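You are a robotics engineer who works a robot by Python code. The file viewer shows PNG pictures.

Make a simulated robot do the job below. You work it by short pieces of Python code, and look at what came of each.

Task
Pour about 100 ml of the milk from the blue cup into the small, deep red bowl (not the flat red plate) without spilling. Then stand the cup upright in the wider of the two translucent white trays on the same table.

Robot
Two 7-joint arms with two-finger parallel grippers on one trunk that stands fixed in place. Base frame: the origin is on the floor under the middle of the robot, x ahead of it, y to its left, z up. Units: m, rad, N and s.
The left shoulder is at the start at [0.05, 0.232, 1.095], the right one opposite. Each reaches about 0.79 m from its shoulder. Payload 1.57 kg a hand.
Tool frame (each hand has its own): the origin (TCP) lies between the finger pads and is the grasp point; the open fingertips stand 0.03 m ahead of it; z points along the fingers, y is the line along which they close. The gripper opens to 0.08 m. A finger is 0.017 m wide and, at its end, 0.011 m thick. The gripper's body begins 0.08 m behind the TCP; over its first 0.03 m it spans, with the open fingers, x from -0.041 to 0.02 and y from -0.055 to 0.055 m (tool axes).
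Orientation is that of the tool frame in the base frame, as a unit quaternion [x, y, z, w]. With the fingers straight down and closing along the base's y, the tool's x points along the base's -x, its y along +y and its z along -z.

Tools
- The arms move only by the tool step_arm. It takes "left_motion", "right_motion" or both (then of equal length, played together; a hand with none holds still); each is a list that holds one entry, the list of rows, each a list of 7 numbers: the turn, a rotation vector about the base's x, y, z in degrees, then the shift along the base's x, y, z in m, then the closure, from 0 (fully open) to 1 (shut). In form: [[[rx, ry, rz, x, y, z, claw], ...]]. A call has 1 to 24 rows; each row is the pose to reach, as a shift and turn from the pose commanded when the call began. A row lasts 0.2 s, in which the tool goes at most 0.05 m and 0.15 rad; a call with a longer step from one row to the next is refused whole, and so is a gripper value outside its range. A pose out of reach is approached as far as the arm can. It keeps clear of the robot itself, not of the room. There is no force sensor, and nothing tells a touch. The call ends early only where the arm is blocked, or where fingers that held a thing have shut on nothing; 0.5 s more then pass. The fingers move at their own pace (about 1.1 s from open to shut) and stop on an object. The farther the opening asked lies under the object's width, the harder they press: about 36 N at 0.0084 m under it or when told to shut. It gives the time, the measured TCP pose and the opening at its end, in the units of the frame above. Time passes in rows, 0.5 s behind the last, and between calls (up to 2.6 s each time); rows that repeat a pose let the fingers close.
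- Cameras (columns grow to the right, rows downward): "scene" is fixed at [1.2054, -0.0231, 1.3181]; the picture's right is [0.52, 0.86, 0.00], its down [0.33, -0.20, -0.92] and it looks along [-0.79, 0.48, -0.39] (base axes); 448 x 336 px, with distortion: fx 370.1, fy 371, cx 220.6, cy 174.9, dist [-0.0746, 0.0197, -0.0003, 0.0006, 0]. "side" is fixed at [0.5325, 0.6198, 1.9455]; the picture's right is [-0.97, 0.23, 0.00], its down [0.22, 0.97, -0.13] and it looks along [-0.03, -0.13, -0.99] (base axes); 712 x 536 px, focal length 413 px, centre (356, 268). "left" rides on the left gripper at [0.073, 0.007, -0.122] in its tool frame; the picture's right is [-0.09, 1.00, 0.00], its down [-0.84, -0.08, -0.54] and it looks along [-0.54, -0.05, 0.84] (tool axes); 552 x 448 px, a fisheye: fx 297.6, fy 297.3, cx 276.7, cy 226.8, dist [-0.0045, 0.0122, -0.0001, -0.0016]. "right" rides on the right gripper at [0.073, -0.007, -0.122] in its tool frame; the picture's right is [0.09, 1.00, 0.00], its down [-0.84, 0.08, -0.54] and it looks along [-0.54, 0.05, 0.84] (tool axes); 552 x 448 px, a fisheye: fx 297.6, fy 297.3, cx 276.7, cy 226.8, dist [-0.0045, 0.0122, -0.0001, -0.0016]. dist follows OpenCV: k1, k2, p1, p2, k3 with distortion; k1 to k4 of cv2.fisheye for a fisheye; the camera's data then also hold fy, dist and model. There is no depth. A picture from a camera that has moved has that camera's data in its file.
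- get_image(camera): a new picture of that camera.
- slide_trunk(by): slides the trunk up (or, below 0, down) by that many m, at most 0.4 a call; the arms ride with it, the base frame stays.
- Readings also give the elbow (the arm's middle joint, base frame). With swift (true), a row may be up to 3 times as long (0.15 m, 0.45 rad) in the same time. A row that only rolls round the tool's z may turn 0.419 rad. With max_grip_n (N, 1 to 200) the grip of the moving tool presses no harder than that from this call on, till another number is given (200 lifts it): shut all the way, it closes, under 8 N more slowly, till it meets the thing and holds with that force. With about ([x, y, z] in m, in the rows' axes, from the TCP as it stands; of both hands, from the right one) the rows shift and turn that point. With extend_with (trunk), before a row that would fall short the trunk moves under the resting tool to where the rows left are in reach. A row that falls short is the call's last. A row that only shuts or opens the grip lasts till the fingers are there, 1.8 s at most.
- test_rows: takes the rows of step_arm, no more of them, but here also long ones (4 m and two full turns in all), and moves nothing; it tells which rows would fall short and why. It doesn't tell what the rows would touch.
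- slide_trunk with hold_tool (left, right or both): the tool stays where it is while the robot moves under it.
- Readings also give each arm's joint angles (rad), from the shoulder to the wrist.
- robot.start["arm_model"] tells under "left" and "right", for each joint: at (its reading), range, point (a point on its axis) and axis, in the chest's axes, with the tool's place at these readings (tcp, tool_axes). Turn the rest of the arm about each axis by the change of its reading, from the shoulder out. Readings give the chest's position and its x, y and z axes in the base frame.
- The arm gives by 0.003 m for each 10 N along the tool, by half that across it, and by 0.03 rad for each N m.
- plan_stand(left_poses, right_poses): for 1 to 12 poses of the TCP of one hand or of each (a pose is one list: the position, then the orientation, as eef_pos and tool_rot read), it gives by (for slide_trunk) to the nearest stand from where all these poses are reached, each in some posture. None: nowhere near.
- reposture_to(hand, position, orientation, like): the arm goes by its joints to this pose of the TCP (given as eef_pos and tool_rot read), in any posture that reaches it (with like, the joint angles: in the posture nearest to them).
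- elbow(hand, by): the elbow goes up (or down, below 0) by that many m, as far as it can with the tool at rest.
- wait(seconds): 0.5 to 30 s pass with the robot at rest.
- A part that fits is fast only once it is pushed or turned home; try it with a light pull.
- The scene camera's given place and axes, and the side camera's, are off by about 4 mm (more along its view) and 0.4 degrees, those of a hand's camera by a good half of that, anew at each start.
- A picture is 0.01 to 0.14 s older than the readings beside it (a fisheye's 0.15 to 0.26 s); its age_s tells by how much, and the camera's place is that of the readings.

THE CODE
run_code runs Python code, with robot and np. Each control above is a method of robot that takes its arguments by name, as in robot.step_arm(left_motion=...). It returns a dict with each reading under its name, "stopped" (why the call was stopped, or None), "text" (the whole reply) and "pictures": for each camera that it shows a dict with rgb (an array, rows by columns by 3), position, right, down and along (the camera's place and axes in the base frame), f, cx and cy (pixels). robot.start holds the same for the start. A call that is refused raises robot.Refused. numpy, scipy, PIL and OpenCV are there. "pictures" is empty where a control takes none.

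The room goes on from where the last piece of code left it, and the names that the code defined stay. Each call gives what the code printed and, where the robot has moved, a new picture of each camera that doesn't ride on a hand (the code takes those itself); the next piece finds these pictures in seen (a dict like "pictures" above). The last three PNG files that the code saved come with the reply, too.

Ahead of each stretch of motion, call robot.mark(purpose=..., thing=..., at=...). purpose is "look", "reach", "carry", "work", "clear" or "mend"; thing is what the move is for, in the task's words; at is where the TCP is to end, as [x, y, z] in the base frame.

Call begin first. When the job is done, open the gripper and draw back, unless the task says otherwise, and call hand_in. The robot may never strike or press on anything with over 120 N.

Request:
begin()

```text
The code runs in /workdir/runs/start0.
time: 0.0
left_eef_pos: [0.3683, 0.3821, 1.1123]
left_tool_rot: [0.0, 1.0, 0.0, 0.0]
left_opening: 0.0802
left_joint angles: [-0.223, 2.154, 0.557, 1.669, 2.176, -1.761, 0.387]
left_elbow: [0.1025, 0.4719, 1.2573]
right_eef_pos: [0.4055, 0.0656, 1.1394]
right_tool_rot: [0.001, 1.0, 0.001, 0.0]
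right_opening: 0.08
right_joint angles: [2.042, -0.129, -1.304, 0.995, -1.262, 1.976, -1.89]
right_elbow: [0.3061, -0.174, 1.2316]
trunk travel left (down, up): [-0.263, 0.179]
chest position: [-0.0003, 0.0007, 1.0948]
chest axes: [[1.0, -0.0002, 0.0], [0.0002, 1.0, 0.0], [0.0, 0.0, 1.0]]
at 0 s; pictures: scene, side
```

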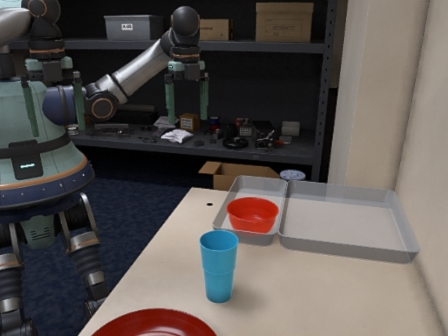

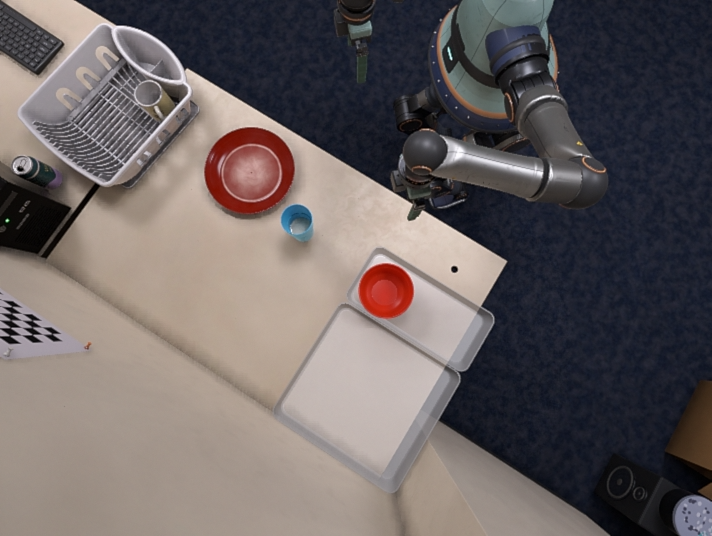

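```python
import cv2, json
from PIL import Image
print(robot.start.keys())
print(robot.start['text'])
for k,v in robot.start['pictures'].items():
    print(k,{a:b for a,b in v.items() if a!='rgb'})
print(json.dumps(robot.start['arm_model'],default=lambda x: np.array(x).tolist()))
P0=robot.start['pictures']
def crop(img,box,s,name):
    x0,y0,x1,y1=box
    c=cv2.resize(img[y0:y1,x0:x1],None,fx=s,fy=s,interpolation=cv2.INTER_CUBIC)
    Image.fromarray(c).save(name)
crop(P0['scene']['rgb'],(170,160,430,320),5,'a.png')
crop(P0['side']['rgb'],(260,180,440,340),7,'b.png')
r=robot.get_image(camera='left')
print(r.keys())
L0=r['pictures']['left']
print({a:b for a,b in L0.items() if a!='rgb'})
crop(L0['rgb'],(0,0,552,448),2,'c.png')
```

```text
dict_keys(['stopped', 'text', 'time', 'left_eef_pos', 'left_tool_rot', 'left_opening', 'left_joint angles', 'left_elbow', 'right_eef_pos', 'right_tool_rot', 'right_opening', 'right_joint angles', 'right_elbow', 'trunk travel left (down, up)', 'chest position', 'chest axes', 'pictures', 'arm_model'])
time: 0.0
left_eef_pos: [0.3683, 0.3821, 1.1123]
left_tool_rot: [0.0, 1.0, 0.0, 0.0]
left_opening: 0.0802
left_joint angles: [-0.223, 2.154, 0.557, 1.669, 2.176, -1.761, 0.387]
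left_elbow: [0.1025, 0.4719, 1.2573]
right_eef_pos: [0.4055, 0.0656, 1.1394]
right_tool_rot: [0.001, 1.0, 0.001, 0.0]
right_opening: 0.08
right_joint angles: [2.042, -0.129, -1.304, 0.995, -1.262, 1.976, -1.89]
right_elbow: [0.3061, -0.174, 1.2316]
trunk travel left (down, up): [-0.263, 0.179]
chest position: [-0.0003, 0.0007, 1.0948]
chest axes: [[1.0, -0.0002, 0.0], [0.0002, 1.0, 0.0], [0.0, 0.0, 1.0]]
scene {'position': array([ 1.2054, -0.0231,  1.3181]), 'right': array([0.5175, 0.8557, 0.    ]), 'down': array([ 0.3302, -0.1997, -0.9225]), 'along': array([-0.7894,  0.4774, -0.3859]), 'f': 370.1, 'cx': 220.6, 'cy': 174.9, 'fy': 371.0, 'dist': array([-0.0746,  0.0197, -0.0003,  0.0006,  0.    ]), 'model': 'radial', 'age_s': 0.019}
right {'position': array([0.3325, 0.06  , 1.2602]), 'right': array([-0.0913,  0.9958,  0.0015]), 'down': array([0.8366, 0.0759, 0.5424]), 'along': array([ 0.54  ,  0.0507, -0.8401]), 'f': 297.6, 'cx': 276.7, 'cy': 226.8, 'fy': 297.3, 'dist': array([-0.0045,  0.0122, -0.0001, -0.0016]), 'model': 'fisheye', 'age_s': 0.213}
left {'position': array([0.2965, 0.3884, 1.2347]), 'right': array([9.110e-02, 9.958e-01, 1.000e-04]), 'down': array([ 0.8361, -0.0766,  0.5432]), 'along': array([ 0.5409, -0.0495, -0.8396]), 'f': 297.6, 'cx': 276.7, 'cy': 226.8, 'fy': 297.3, 'dist': array([-0.0045,  0.0122, -0.0001, -0.0016]), 'model': 'fisheye', 'age_s': 0.244}
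side {'position': array([0.5325, 0.6198, 1.9455]), 'right': array([-0.9744,  0.225 ,  0.    ]), 'down': array([ 0.2229,  0.9656, -0.1342]), 'along': array([-0.0302, -0.1308, -0.991 ]), 'f': 413.0, 'cx': 356.0, 'cy': 268.0, 'age_s': 0.036}
{"left": {"at": [-0.2227, 2.15461, 0.55711, 1.66766, 2.17555, -1.76139, 0.38816], "range": [[-1.15192, 2.96706], [-0.40143, 2.56563], [-2.56563, 2.56563], [0.03491, 2.51327], [-2.86234, 2.86234], [-2.00713, 2.00713], [-3.00197, 3.00197]], "point": [[0.05, 0.1677, 0.0], [0.05, 0.2321, 0.0], [0.0608, 0.3058, 0.0475], [0.1044, 0.472, 0.1632], [0.1915, 0.4542, 0.1916], [0.3677, 0.3824, 0.2284], [0.3677, 0.3824, 0.1734]], "axis": [[0.0, -1.0, 0.0], [0.9753, 0.0, -0.2209], [-0.1218, -0.8344, -0.5376], [0.3592, 0.4678, -0.8075], [-0.9092, 0.3708, -0.1896], [-0.3775, -0.926, -0.0003], [-0.0003, -0.0002, 1.0]], "slides": [false, false, false, false, false, false, false], "tcp": [0.3678, 0.3824, 0.0184], "tool_axes": [[-1.0, -0.0011, -0.0003], [-0.0011, 1.0, 0.0002], [0.0003, 0.0002, -1.0]]}, "right": {"at": [2.04151, -0.12968, -1.30359, 0.99449, -1.26152, 1.97571, -1.88949], "range": [[-1.15192, 2.96706], [-0.40143, 2.56563], [-2.56563, 2.56563], [0.03491, 2.51327], [-2.86234, 2.86234], [-2.00713, 2.00713], [-3.00197, 3.00197]], "point": [[0.05, -0.1677, 0.0], [0.05, -0.2321, 0.0], [0.1281, -0.2207, 0.0397], [0.3057, -0.1749, 0.136], [0.3493, -0.1036, 0.1776], [0.4051, 0.0655, 0.2542], [0.4051, 0.0655, 0.1992]], "axis": [[0.0, -1.0, 0.0], [0.4535, 0.0, -0.8912], [0.8838, 0.1293, 0.4497], [-0.407, -0.2619, 0.8751], [0.288, 0.8724, 0.395], [-0.9496, 0.3135, 0.0], [0.0004, 0.0012, -1.0]], "slides": [false, false, false, false, false, false, false], "tcp": [0.4051, 0.0657, 0.0442], "tool_axes": [[-1.0, 0.0002, -0.0004], [0.0002, 1.0, 0.0012], [0.0004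, 0.0012, -1.0]]}}
dict_keys(['stopped', 'text', 'taken', 'pictures'])
{'position': array([0.2965, 0.3884, 1.2347]), 'right': array([9.110e-02, 9.958e-01, 1.000e-04]), 'down': array([ 0.8361, -0.0766,  0.5432]), 'along': array([ 0.5409, -0.0495, -0.8396]), 'f': 297.6, 'cx': 276.7, 'cy': 226.8, 'fy': 297.3, 'dist': array([-0.0045,  0.0122, -0.0001, -0.0016]), 'model': 'fisheye', 'age_s': 0.244}
at 0 s; pictures: a.png, b.png, c.png
```

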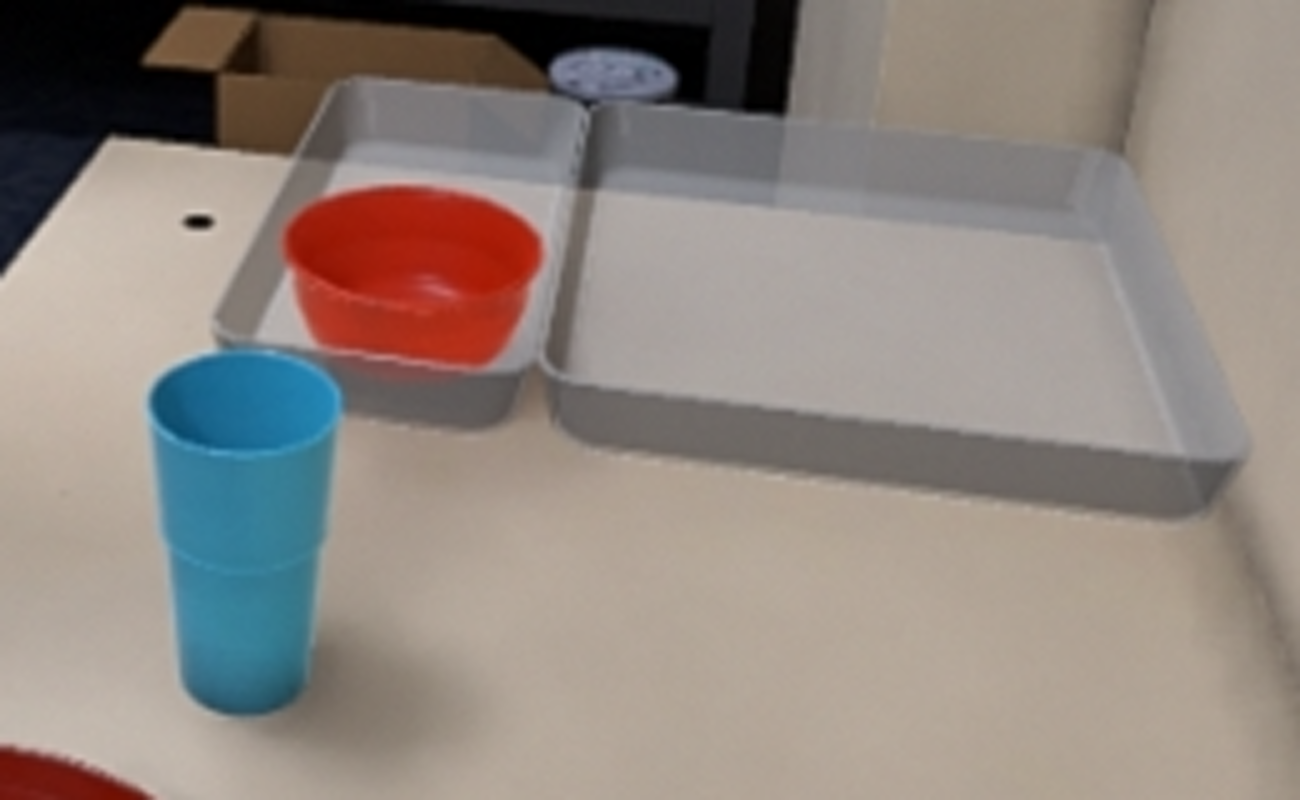

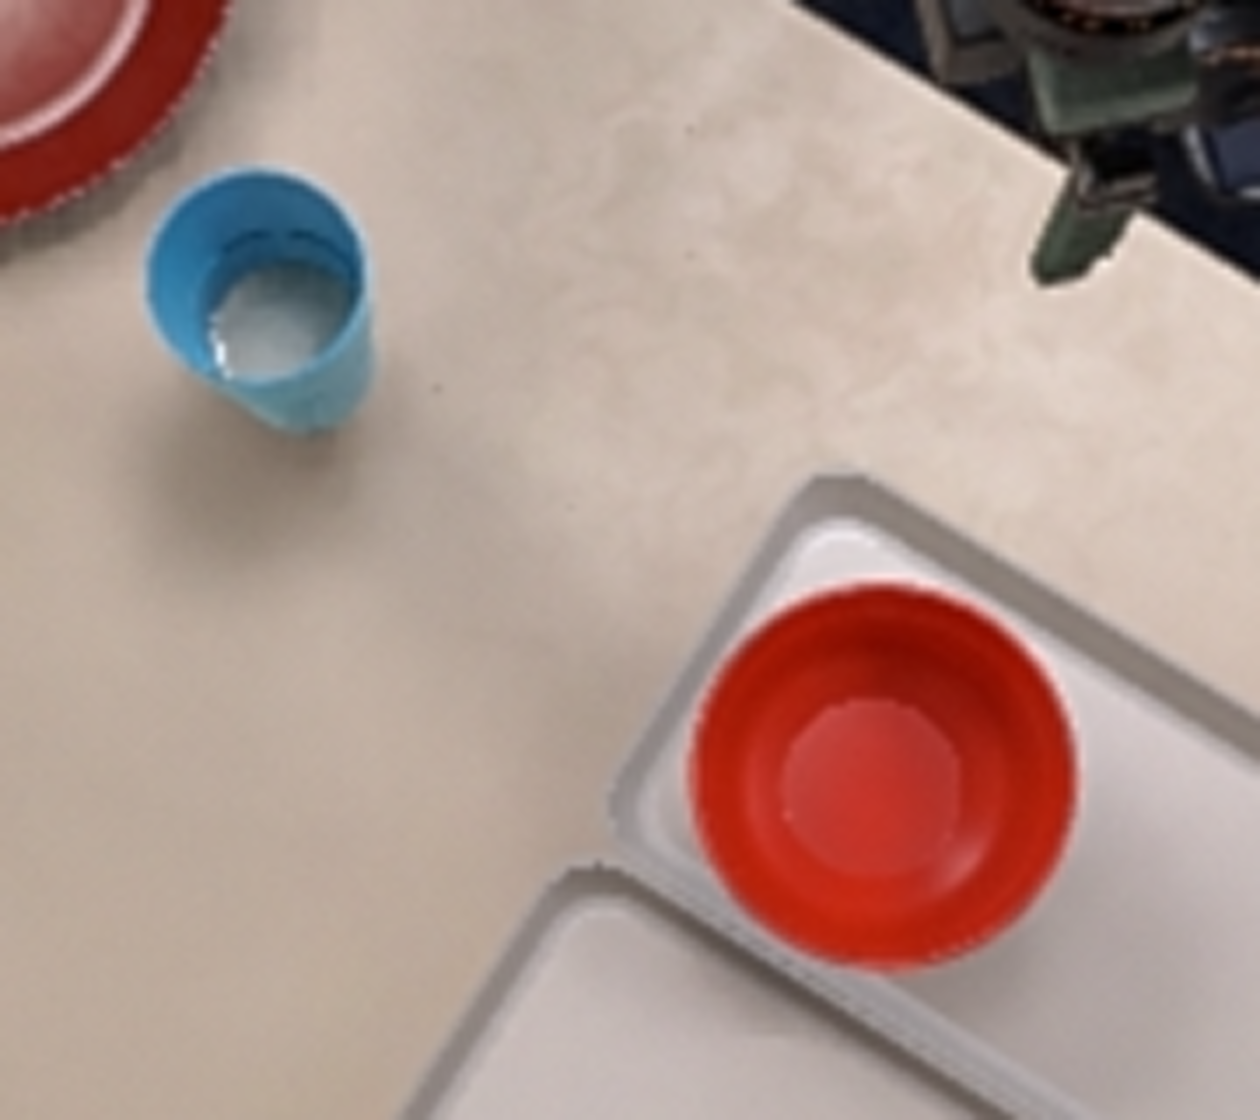

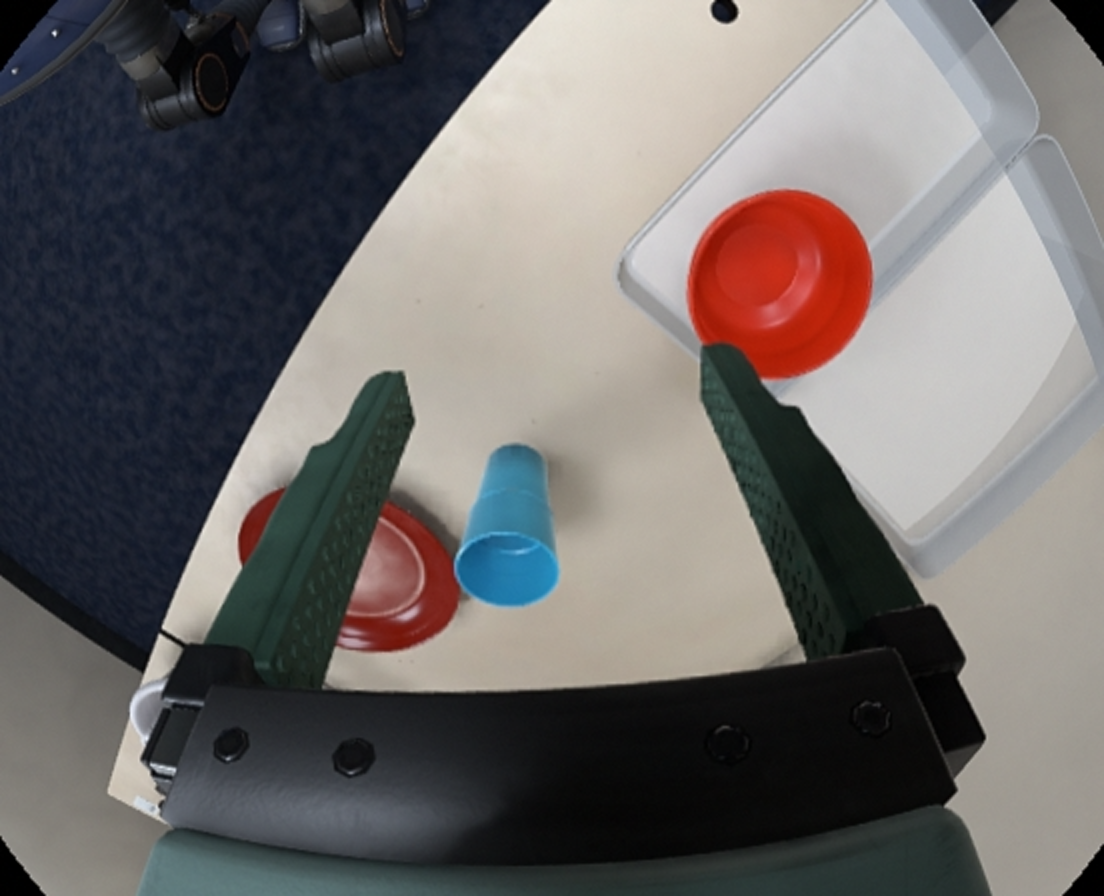

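```python
from scipy.spatial.transform import Rotation as Rot, Slerp
from scipy.optimize import least_squares
def camR(c): 
    M=np.stack([c['right'],c['down'],c['along']]).astype(float)
    U,_,Vt=np.linalg.svd(M); return U@Vt
def proj(c,P):
    P=np.atleast_2d(P).astype(float)
    q=(P-c['position'])@camR(c).T
    fy=c.get('fy',c['f']); m=c.get('model')
    if m=='fisheye':
        r=np.hypot(q[:,0],q[:,1]); th=np.arctan2(r,q[:,2]); k=c['dist']
        td=th*(1+k[0]*th**2+k[1]*th**4+k[2]*th**6+k[3]*th**8)
        x=q[:,0]/np.maximum(r,1e-12)*td; y=q[:,1]/np.maximum(r,1e-12)*td
    else:
        x=q[:,0]/q[:,2]; y=q[:,1]/q[:,2]
        if m=='radial':
            k1,k2,p1,p2,k3=c['dist']; r2=x*x+y*y; d=1+k1*r2+k2*r2**2+k3*r2**3
            x,y=x*d+2*p1*x*y+p2*(r2+2*x*x), y*d+p1*(r2+2*y*y)+2*p2*x*y
    return np.stack([c['f']*x+c['cx'],fy*y+c['cy']],1)
def ray(c,uv):
    uv=np.atleast_2d(uv).astype(float); fy=c.get('fy',c['f']); m=c.get('model')
    x=(uv[:,0]-c['cx'])/c['f']; y=(uv[:,1]-c['cy'])/fy
    if m=='fisheye':
        td=np.hypot(x,y); th=td.copy(); k=c['dist']
        for _ in range(20): th=td/(1+k[0]*th**2+k[1]*th**4+k[2]*th**6+k[3]*th**8)
        s=np.sin(th)/np.maximum(td,1e-12); d=np.stack([x*s,y*s,np.cos(th)],1)
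    else:
        if m=='radial':
            K=np.array([[c['f'],0,c['cx']],[0,fy,c['cy']],[0,0,1]])
            u=cv2.undistortPoints(uv.reshape(-1,1,2),K,np.array(c['dist'],float)).reshape(-1,2); x,y=u[:,0],u[:,1]
        d=np.stack([x,y,np.ones_like(x)],1)
    d=d@camR(c); return d/np.linalg.norm(d,axis=1,keepdims=True)
def onz(c,uv,z):
    d=ray(c,uv); t=(z-c['position'][2])/d[:,2]; return c['position']+d*t[:,None]
def tri(obs):
    A=np.zeros((3,3)); b=np.zeros(3)
    for c,uv in obs:
        d=ray(c,uv)[0]; M=np.eye(3)-np.outer(d,d); A+=M; b+=M@c['position']
    p=np.linalg.solve(A,b)
    return p,[np.round(proj(c,p)[0]-uv,1) for c,uv in obs]
def avg(cam,n=6):
    ims=[robot.get_image(camera=cam)['pictures'][cam] for _ in range(n)]
    c=dict(ims[-1]); st=np.stack([i['rgb'].astype(float) for i in ims])
    c['rgb']=np.clip(st.mean(0)+.5,0,255).astype(np.uint8); c['sd']=st.std(0).mean(); c['f32']=st.mean(0)
    return c
C0={k:avg(k) for k in ['scene','side','left','right']}
for k in C0: print(k,C0[k]['sd'],C0[k]['position'])
crop(C0['right']['rgb'],(0,0,552,448),2,'c.png')
crop(C0['scene']['rgb'],(185,220,255,310),12,'a.png')
crop(C0['side']['rgb'],(272,195,322,250),18,'b.png')
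```

```text
scene 0.662834759162273 [ 1.2054 -0.0231  1.3181]
side 0.6631684834693456 [0.5325 0.6198 1.9455]
left 5.932690536616942 [0.2965 0.3884 1.2347]
right 5.023180023348974 [0.3325 0.06   1.2602]
at 0 s; pictures: c.png, a.png, b.png
```

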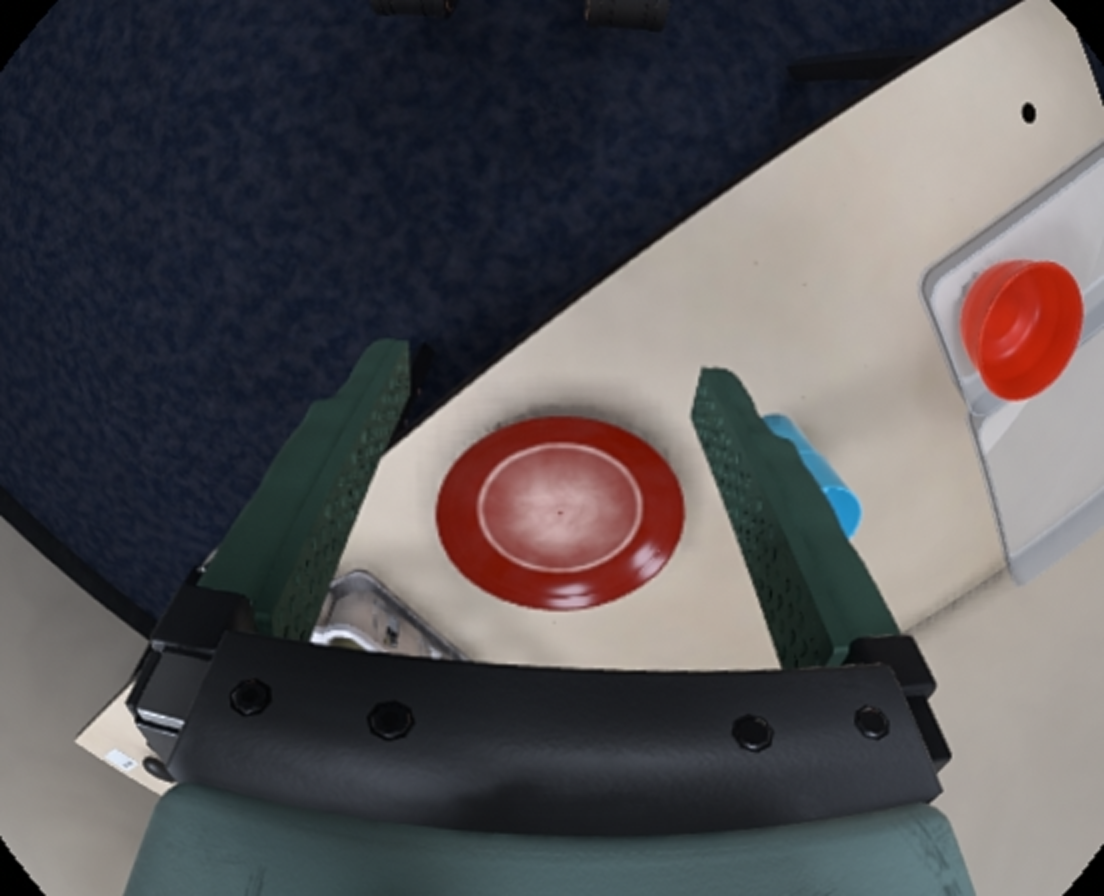

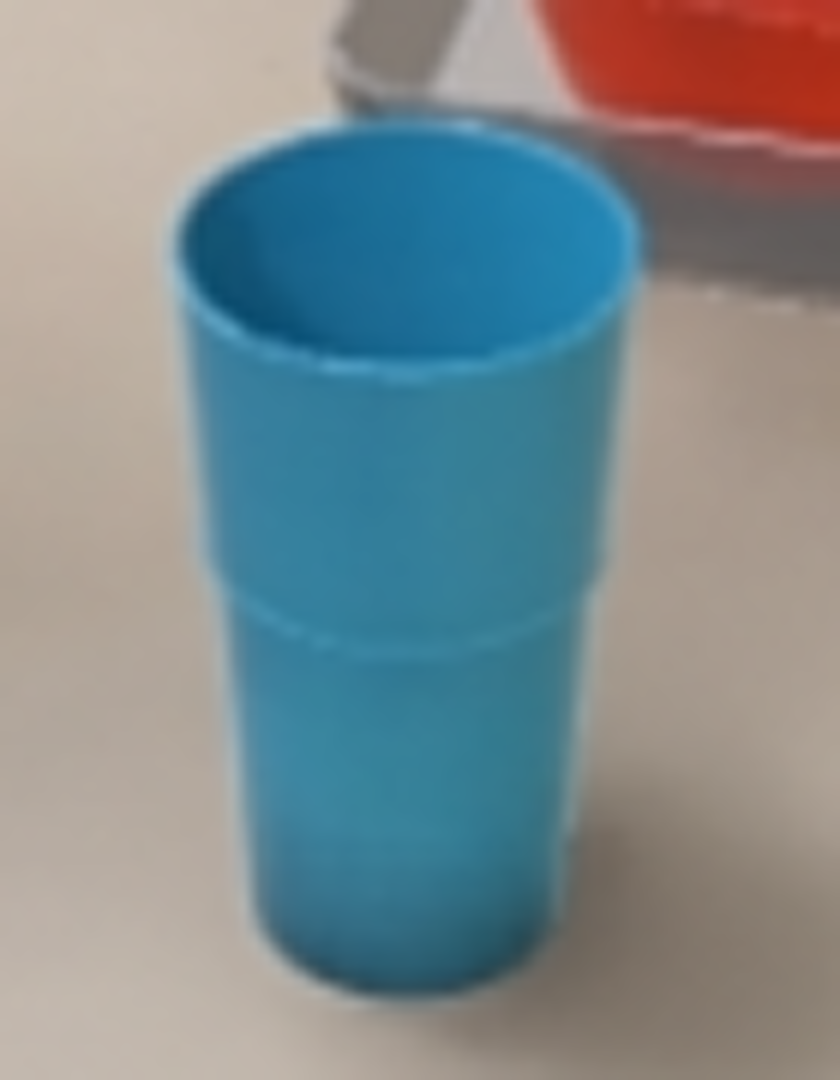

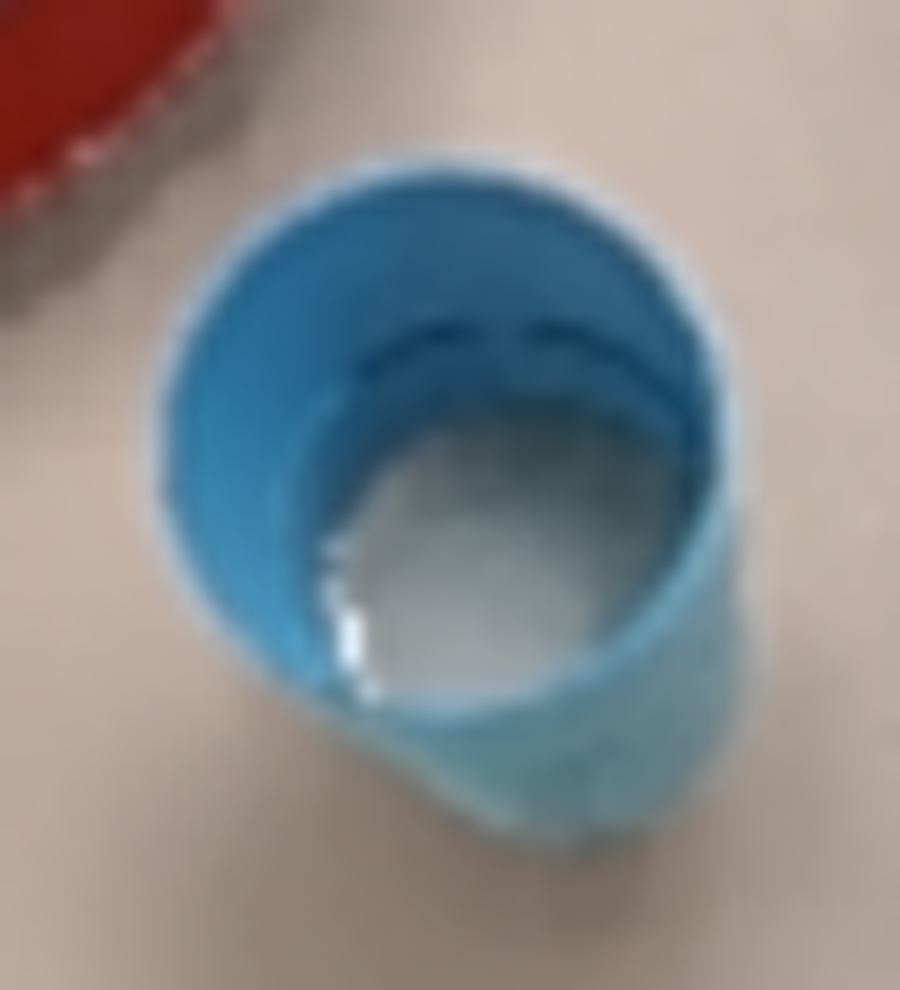

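```python
def uc(box,s,X,Y): return np.array([box[0]+(X+.5)/s-.5, box[1]+(Y+.5)/s-.5])
sc,sd,lf,rt=[C0[k] for k in ['scene','side','left','right']]
# hole in table
def dark_centroid(c,u,v,r=7):
    g=c['f32'].mean(2)[max(v-r,0):v+r+1,u-r:u+r+1]; w=np.clip(np.median(g)*0.8-g,0,None)
    yy,xx=np.mgrid[max(v-r,0):v+r+1,u-r:u+r+1]
    return np.array([(w*xx).sum()/w.sum(),(w*yy).sum()/w.sum()])
H=[(sc,dark_centroid(sc,209,204)),(sd,dark_centroid(sd,454,269)),(lf,dark_centroid(lf,362,5,12)),(rt,dark_centroid(rt,514,56,9))]
print([h[1] for h in H]); print('hole',tri(H))
print('cup rim',tri([(sc,uc((185,220),12,408,247)),(sd,uc((272,195),18,445,450)),(lf,uc((0,0),2,507,569))]))
print('bowl rim',tri([(sc,uc((170,160),5,413,247)),(sd,uc((260,180),7,883,776)),(lf,uc((0,0),2,780,284)),(rt,uc((0,0),2,1029,330))]))
crop(lf['rgb'],(215,210,295,315),10,'a.png')
crop(lf['rgb'],(300,80,460,220),7,'b.png')
crop(sd['rgb'],(260,230,520,500),4,'c.png')
```

```text
[array([209.28321188, 203.92902271]), array([454.03269383, 268.86395643]), array([361.89612549,   4.92622581]), array([513.94178311,  56.10156826])]
hole (array([0.21492882, 0.5299136 , 0.73801843]), [array([-0.1, -0.5]), array([0. , 0.7]), array([-0.4,  0.6]), array([-0.7, -0.4])])
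cup rim (array([0.62615671, 0.32034896, 0.88691961]), [array([-0.7, -0.4]), array([-0.6,  0.5]), array([ 0.1, -0.6])])
bowl rim (array([0.43201954, 0.55046328, 0.80869776]), [array([-0.6,  0.2]), array([0.1, 0.5]), array([-0.2,  0.3]), array([0.3, 0.3])])
at 0 s; pictures: a.png, b.png, c.png
```

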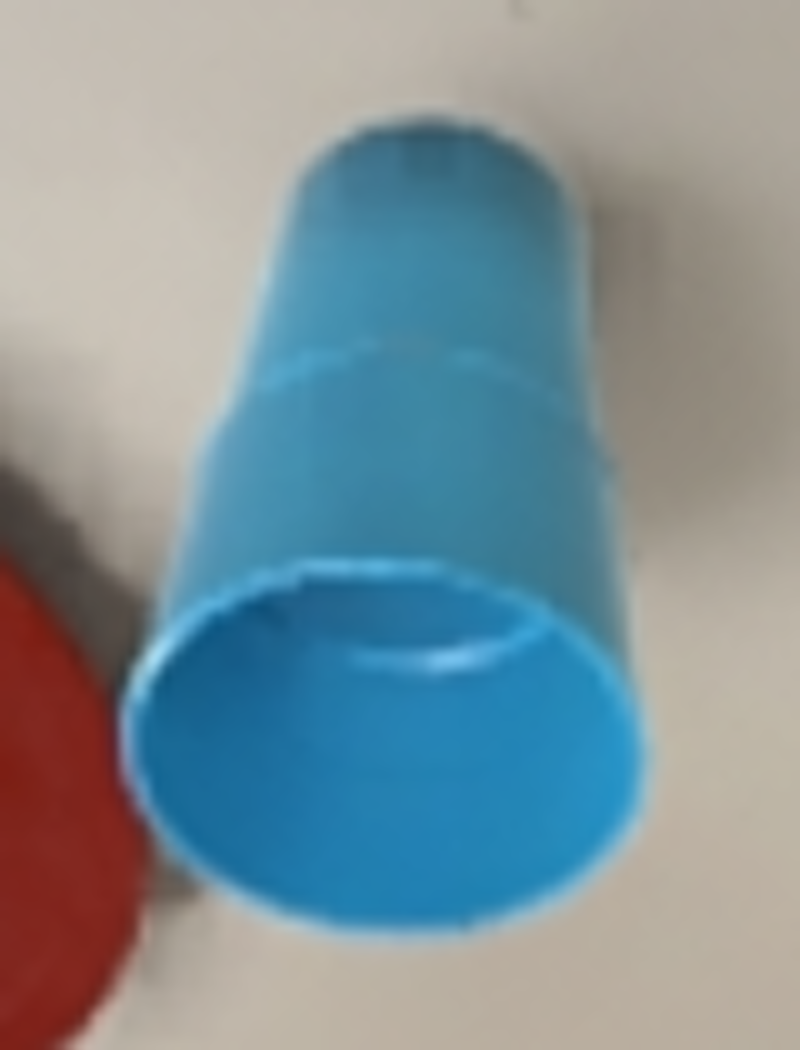

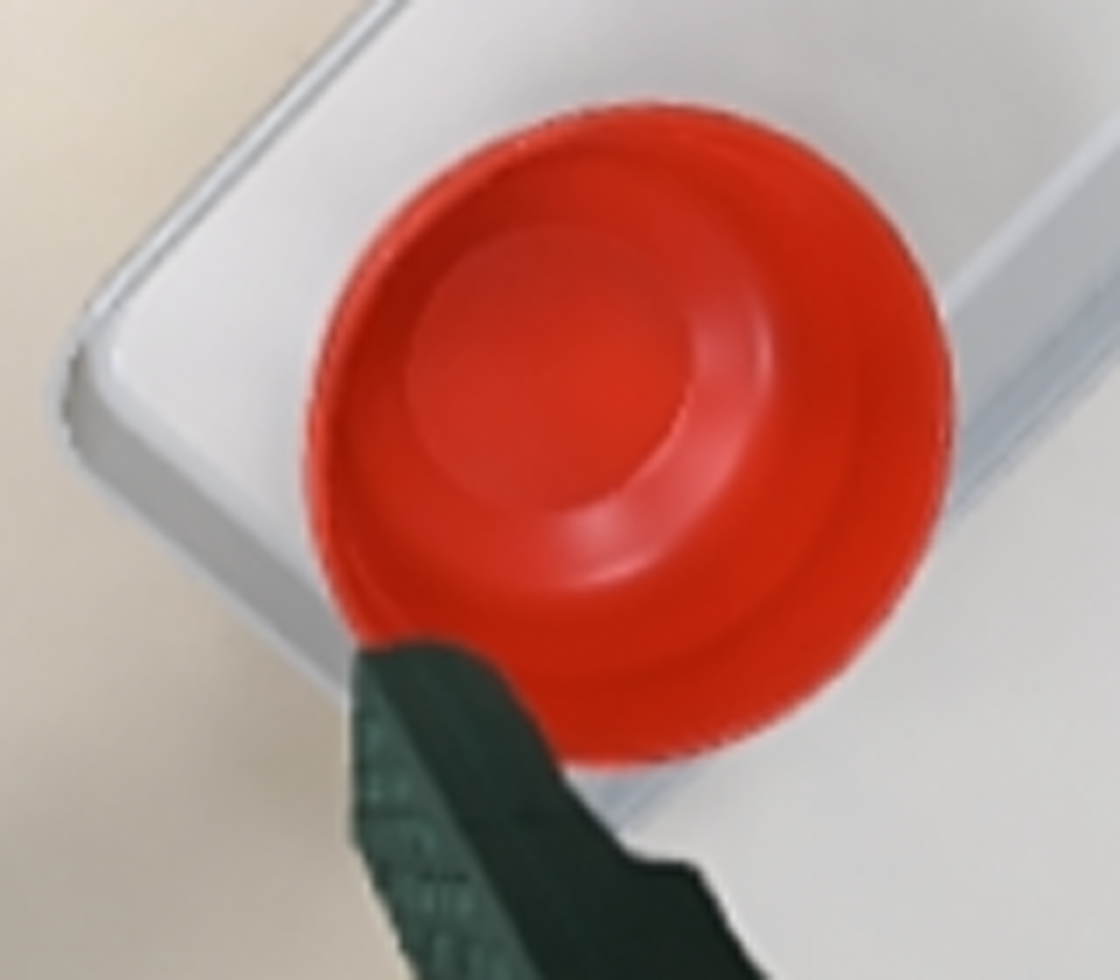

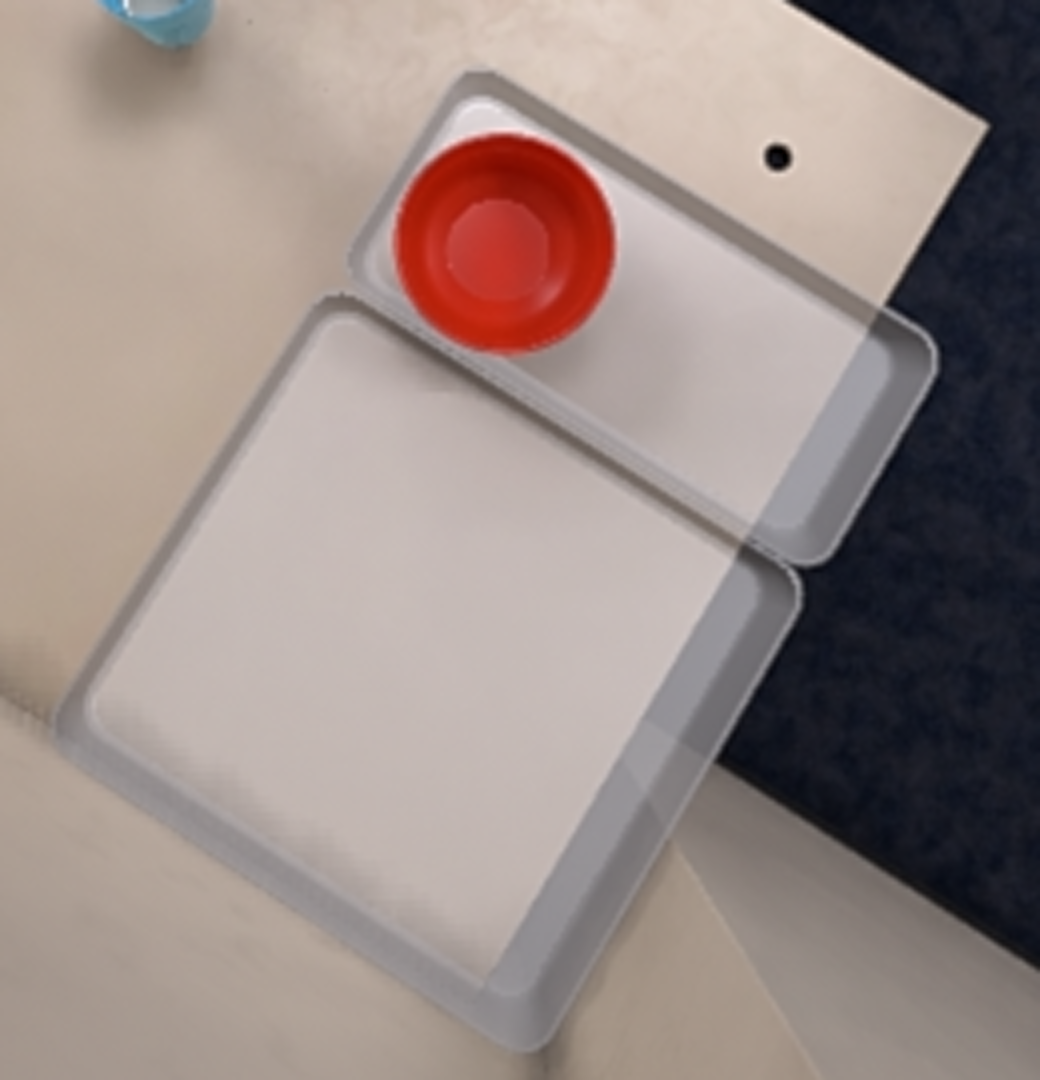

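```python
from scipy import ndimage as ndi
def contour_of(c,box,kind,s=8,frac=.5):
    x0,y0,x1,y1=box; im=c['f32'][y0:y1,x0:x1] if 'f32' in c else c['rgb'][y0:y1,x0:x1].astype(float)
    g=(im[...,2]-im[...,0]) if kind=='blue' else (im[...,0]-im[...,1])
    G=cv2.resize(g,None,fx=s,fy=s,interpolation=cv2.INTER_CUBIC)
    t=(np.percentile(g,90)+np.percentile(g,30))/2
    for _ in range(5):
        t=frac*np.median(g[g>t])+(1-frac)*np.median(g[g<=t])
    cs,_=cv2.findContours((G>t).astype(np.uint8),cv2.RETR_EXTERNAL,cv2.CHAIN_APPROX_NONE)
    k=max(cs,key=cv2.contourArea)[:,0,:].astype(float)
    return np.stack([x0+(k[:,0]+.5)/s-.5,y0+(k[:,1]+.5)/s-.5],1)[::6]
def circ(cx,cy,z,r,n=90):
    a=np.linspace(0,2*np.pi,n,endpoint=False); return np.stack([cx+r*np.cos(a),cy+r*np.sin(a),np.full(n,z)],1)
def hull_sd(pts2,Q):
    h=cv2.convexHull(pts2.astype(np.float32),returnPoints=False)[:,0]; Hh=pts2[h]
    e=np.roll(Hh,-1,0)-Hh; n=np.stack([e[:,1],-e[:,0]],1); n/=np.linalg.norm(n,axis=1,keepdims=True)+1e-12
    if ((Hh.mean(0)-Hh[0])@n[0])>0: n=-n
    return (Q@n.T-(Hh*n).sum(1)).max(1)
cupC={'scene':contour_of(sc,(190,222,250,308),'blue'),'side':contour_of(sd,(276,200,320,248),'blue'),'left':contour_of(lf,(220,215,288,310),'blue')}
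def cup_res(p,split=False):
    x,y,zt,Hh,R0,hs,R1,R2,Rb=p[:9]; out=[]
    for i,k in enumerate(cupC):
        c=C0[k]; Q=cupC[k]+p[9+2*i:11+2*i]
        a=hull_sd(proj(c,np.vstack([circ(x,y,zt+Hh,R0),circ(x,y,zt+hs,R1)])),Q)
        b=hull_sd(proj(c,np.vstack([circ(x,y,zt,Rb),circ(x,y,zt+hs,R2)])),Q)
        out.append(np.minimum(a,b))
    if split: return out
    return np.concatenate(out+[p[9:]*1.0,[(zt-0.738)*500]])
f=least_squares(cup_res,[.626,.32,.738,.149,.042,.088,.037,.035,.03]+[0]*6,x_scale=[.001]*9+[1]*6,loss='soft_l1',f_scale=.3)
print(np.round(f.x,4),[ (round(o.mean(),2),round(o.std(),2)) for o in cup_res(f.x,True)])
cupP=f.x
bowlC={'side':contour_of(sd,(350,255,425,325),'red'),'left':contour_of(lf,(335,88,445,198),'red'),'right':contour_of(rt,(475,122,550,206),'red'),'scene':contour_of(sc,(220,190,286,240),'red')}
bowlC['left']=bowlC['left'][~((bowlC['left'][:,0]<386)&(bowlC['left'][:,1]>165))]
bowlC['scene']=bowlC['scene'][bowlC['scene'][:,1]<211]
bowlC['right']=bowlC['right'][bowlC['right'][:,0]>520]
def b_res(p):
    return np.concatenate([hull_sd(proj(C0[k],circ(*p[:4])),bowlC[k]+p[4+2*i:6+2*i]) for i,k in enumerate(bowlC)]+[p[4:]])
g=least_squares(b_res,[.432,.55,.808,.075]+[0]*8,x_scale=[.001]*4+[1]*8,loss='soft_l1',f_scale=.3); print(np.round(g.x,4),g.fun.std())
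def overlay(c,box,s,curves,name,off=(0,0),gam=1.0):
    x0,y0,x1,y1=box
    im=cv2.resize(c['rgb'][y0:y1,x0:x1],None,fx=s,fy=s,interpolation=cv2.INTER_CUBIC)
    if gam!=1: im=(255*(im/255.)**gam).astype(np.uint8)
    for P,col in curves:
        uv=(proj(c,P)-off-[x0,y0]+.5)*s-.5
        for q in uv: 
            if np.all(np.abs(q)<1e4): cv2.circle(im,(int(round(q[0])),int(round(q[1]))),1,col,-1)
    if name: Image.fromarray(im).save(name)
    return im
x,y,zt,Hh,R0,hs,R1,R2,Rb=cupP[:9]
cv=[(circ(x,y,zt+Hh,R0),(255,255,0)),(circ(x,y,zt+hs,R1),(255,0,0)),(circ(x,y,zt,Rb),(0,255,0))]
overlay(sc,(185,220,255,310),12,cv,'a.png',cupP[9:11]); overlay(sd,(272,195,322,250),18,cv,'b.png',cupP[11:13]); _=overlay(lf,(215,210,295,315),10,cv,'c.png',cupP[13:15])
```

```text
[ 0.6254  0.3235  0.7411  0.1469  0.0426  0.1078  0.0356  0.0374  0.0277
  0.7494 -0.6137  0.1001  1.7983  2.3413 -1.7603] [(np.float64(-0.07), np.float64(0.32)), (np.float64(0.04), np.float64(0.18)), (np.float64(0.0), np.float64(0.29))]
[ 0.4297  0.543   0.8233  0.0751  0.7206 -2.5798 -3.2548 -0.4014  0.7936
 -0.4429 -2.6227 -3.0081] 0.2768577777586604
at 0 s; pictures: a.png, b.png, c.png
```

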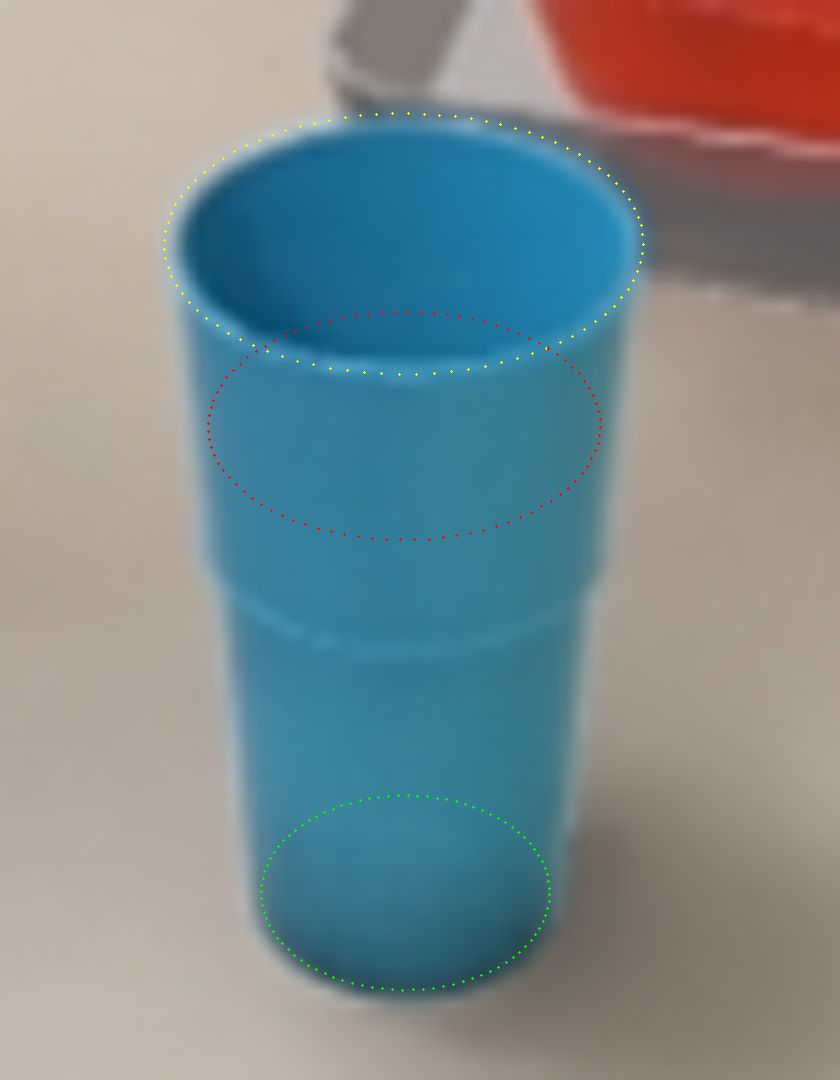

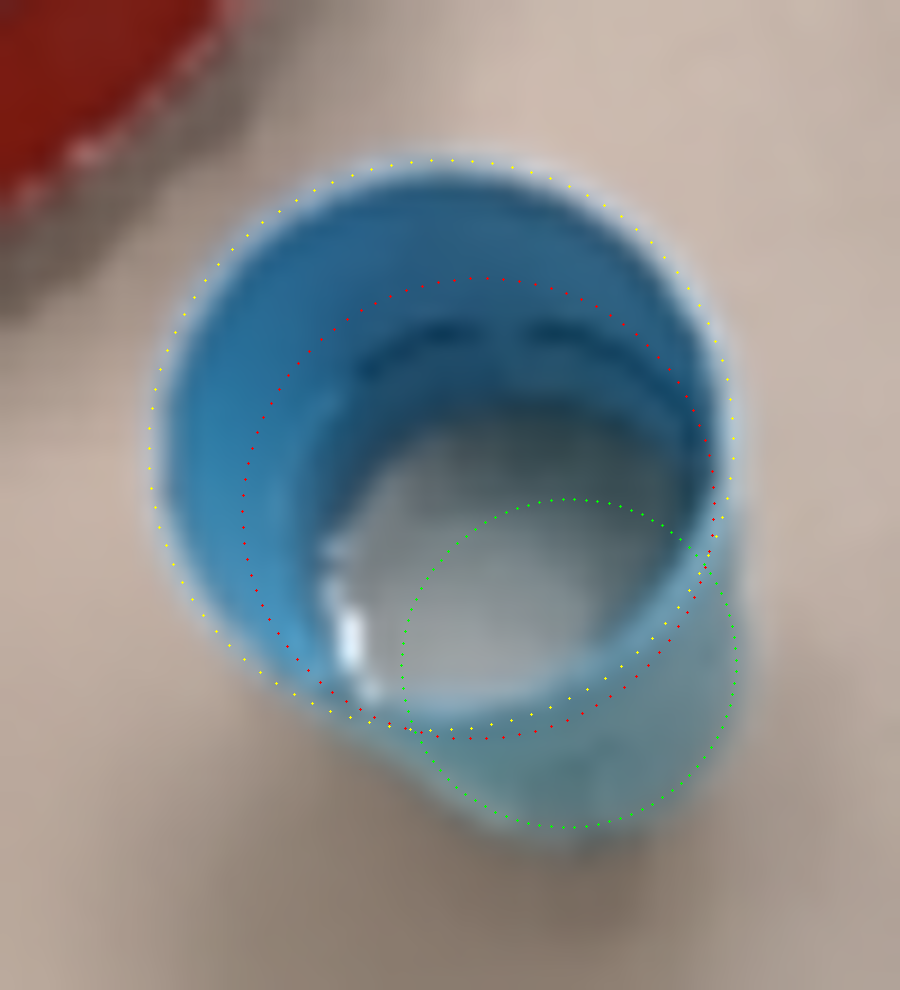

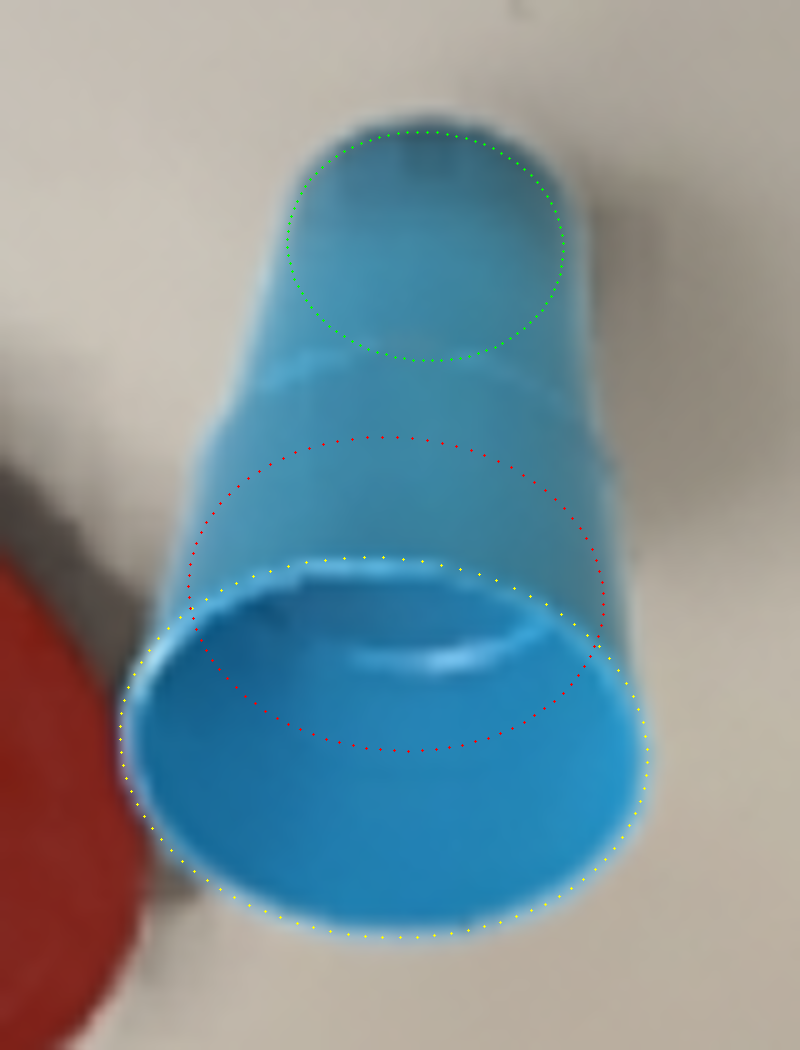

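```python
def pts(box,s,L): return np.array([uc(box,s,*q) for q in L])
# bowl: rim with small offsets only
def b_res2(p):
    return np.concatenate([hull_sd(proj(C0[k],circ(*p[:4])),bowlC[k]+p[4+2*i:6+2*i])*np.sqrt(8/len(bowlC[k])) for i,k in enumerate(bowlC)]+[p[4:]])
g=least_squares(b_res2,[.432,.55,.808,.075]+[0]*8,x_scale=[.001]*4+[1]*8); print('bowl rim',np.round(g.x,4))
bowlP=g.x
print('bowl floor',tri([(sd,uc((260,180),7,872,788)),(lf,uc((300,80),7,549,369))]))
# trays
for nm,a,b in [('wide near-bowl corner',(330,295),(546,368)),('wide far corner',(55,735),(1245,455)),('narrow corner',(472,70),(215,330))]:
    print(nm,tri([(sd,uc((260,230),4,*a)),(sc,uc((170,160),5,*b))]))
print('wide rim',np.round(onz(sd,pts((260,230),4,[(325,280),(42,738),(540,1068),(818,580)]),.788),3))
print('wide floor',np.round(onz(sd,pts((260,230),4,[(335,310),(85,722),(515,1005),(765,580)]),.74),3))
print('narrow rim',np.round(onz(sd,pts((260,230),4,[(468,58),(338,272),(820,582),(950,340)]),.788),3))
print('table edge',np.round(onz(sd,[(507,261),(190,70),(275,410),(45,258)],.738),3))
print('plate',np.round(onz(sd,[(250,171),(294,171)],.76),3))
print('speck',tri([(sd,uc((260,180),7,437,387)),(lf,uc((215,210),10,518,8))]))
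for z in [.735,.738,.741]:
  print(z,onz(sd,[uc((260,180),7,690,130)],z),onz(lf,[uc((0,0),2,418,300)],z),onz(rt,[uc((0,0),2,756,262)],z))
x,y=.6262,.3204
cv=[(circ(x,y,.886,.042),(255,255,0)),(circ(x,y,.824,.037),(255,0,0)),(circ(x,y,.738,.029),(0,255,0))]
overlay(sc,(185,220,255,310),12,cv,'a.png',(-.7,0.1)); overlay(sd,(272,195,322,250),18,cv[:1]+cv[2:]+[(circ(x,y,.824,.033),(255,0,0)),(circ(x,y,.793,.031),(255,0,255))],'b.png',(-.6,.5)); _=overlay(lf,(215,210,295,315),10,cv+[(circ(x,y,.824,.033),(255,0,255))],'c.png',(.5,-1.3))
```

```text
bowl rim [ 0.4328  0.5504  0.8149  0.0765  0.0189  0.4523 -0.605  -0.0854  0.0824
 -0.0439 -0.0646 -0.8086]
bowl floor (array([0.43225152, 0.54957691, 0.75134684]), [array([0.1, 0.1]), array([-0.2,  0.2])])
wide near-bowl corner (array([0.55622574, 0.55442674, 0.79094369]), [array([ 0.3, -0.6]), array([0.7, 0.1])])
wide far corner (array([0.80449331, 0.80334261, 0.78839992]), [array([-0.3,  0.3]), array([-0.5,  0. ])])
narrow corner (array([0.42400644, 0.422851  , 0.78853229]), [array([-0.1,  0.1]), array([-0.1, -0. ])])
wide rim [[0.559 0.545 0.788]
 [0.813 0.803 0.788]
 [0.535 1.081 0.788]
 [0.275 0.82  0.788]]
wide floor [[0.557 0.564 0.74 ]
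 [0.793 0.806 0.74 ]
 [0.542 1.057 0.74 ]
 [0.302 0.82  0.74 ]]
narrow rim [[0.424 0.413 0.788]
 [0.548 0.541 0.788]
 [0.274 0.822 0.788]
 [0.144 0.683 0.788]]
table edge [[ 0.056  0.541  0.738]
 [ 0.864 -0.272  0.738]
 [ 0.809  0.803  0.738]
 [ 1.386  0.224  0.738]]
plate [[0.74  0.107 0.76 ]
 [0.611 0.136 0.76 ]]
speck (array([0.57162817, 0.34324086, 0.74810236]), [array([0.1, 0.1]), array([-0.2,  0.1])])
0.735 [[0.44128901 0.25358652 0.735     ]] [[0.44514766 0.2537732  0.735     ]] [[0.44192682 0.25890239 0.735     ]]
0.738 [[0.44151506 0.25449411 0.738     ]] [[0.44425524 0.25458144 0.738     ]] [[0.44130176 0.25776624 0.738     ]]
0.741 [[0.44174111 0.2554017  0.741     ]] [[0.44336281 0.25538969 0.741     ]] [[0.4406767  0.25663009 0.741     ]]
at 0 s; pictures: a.png, b.png, c.png
```

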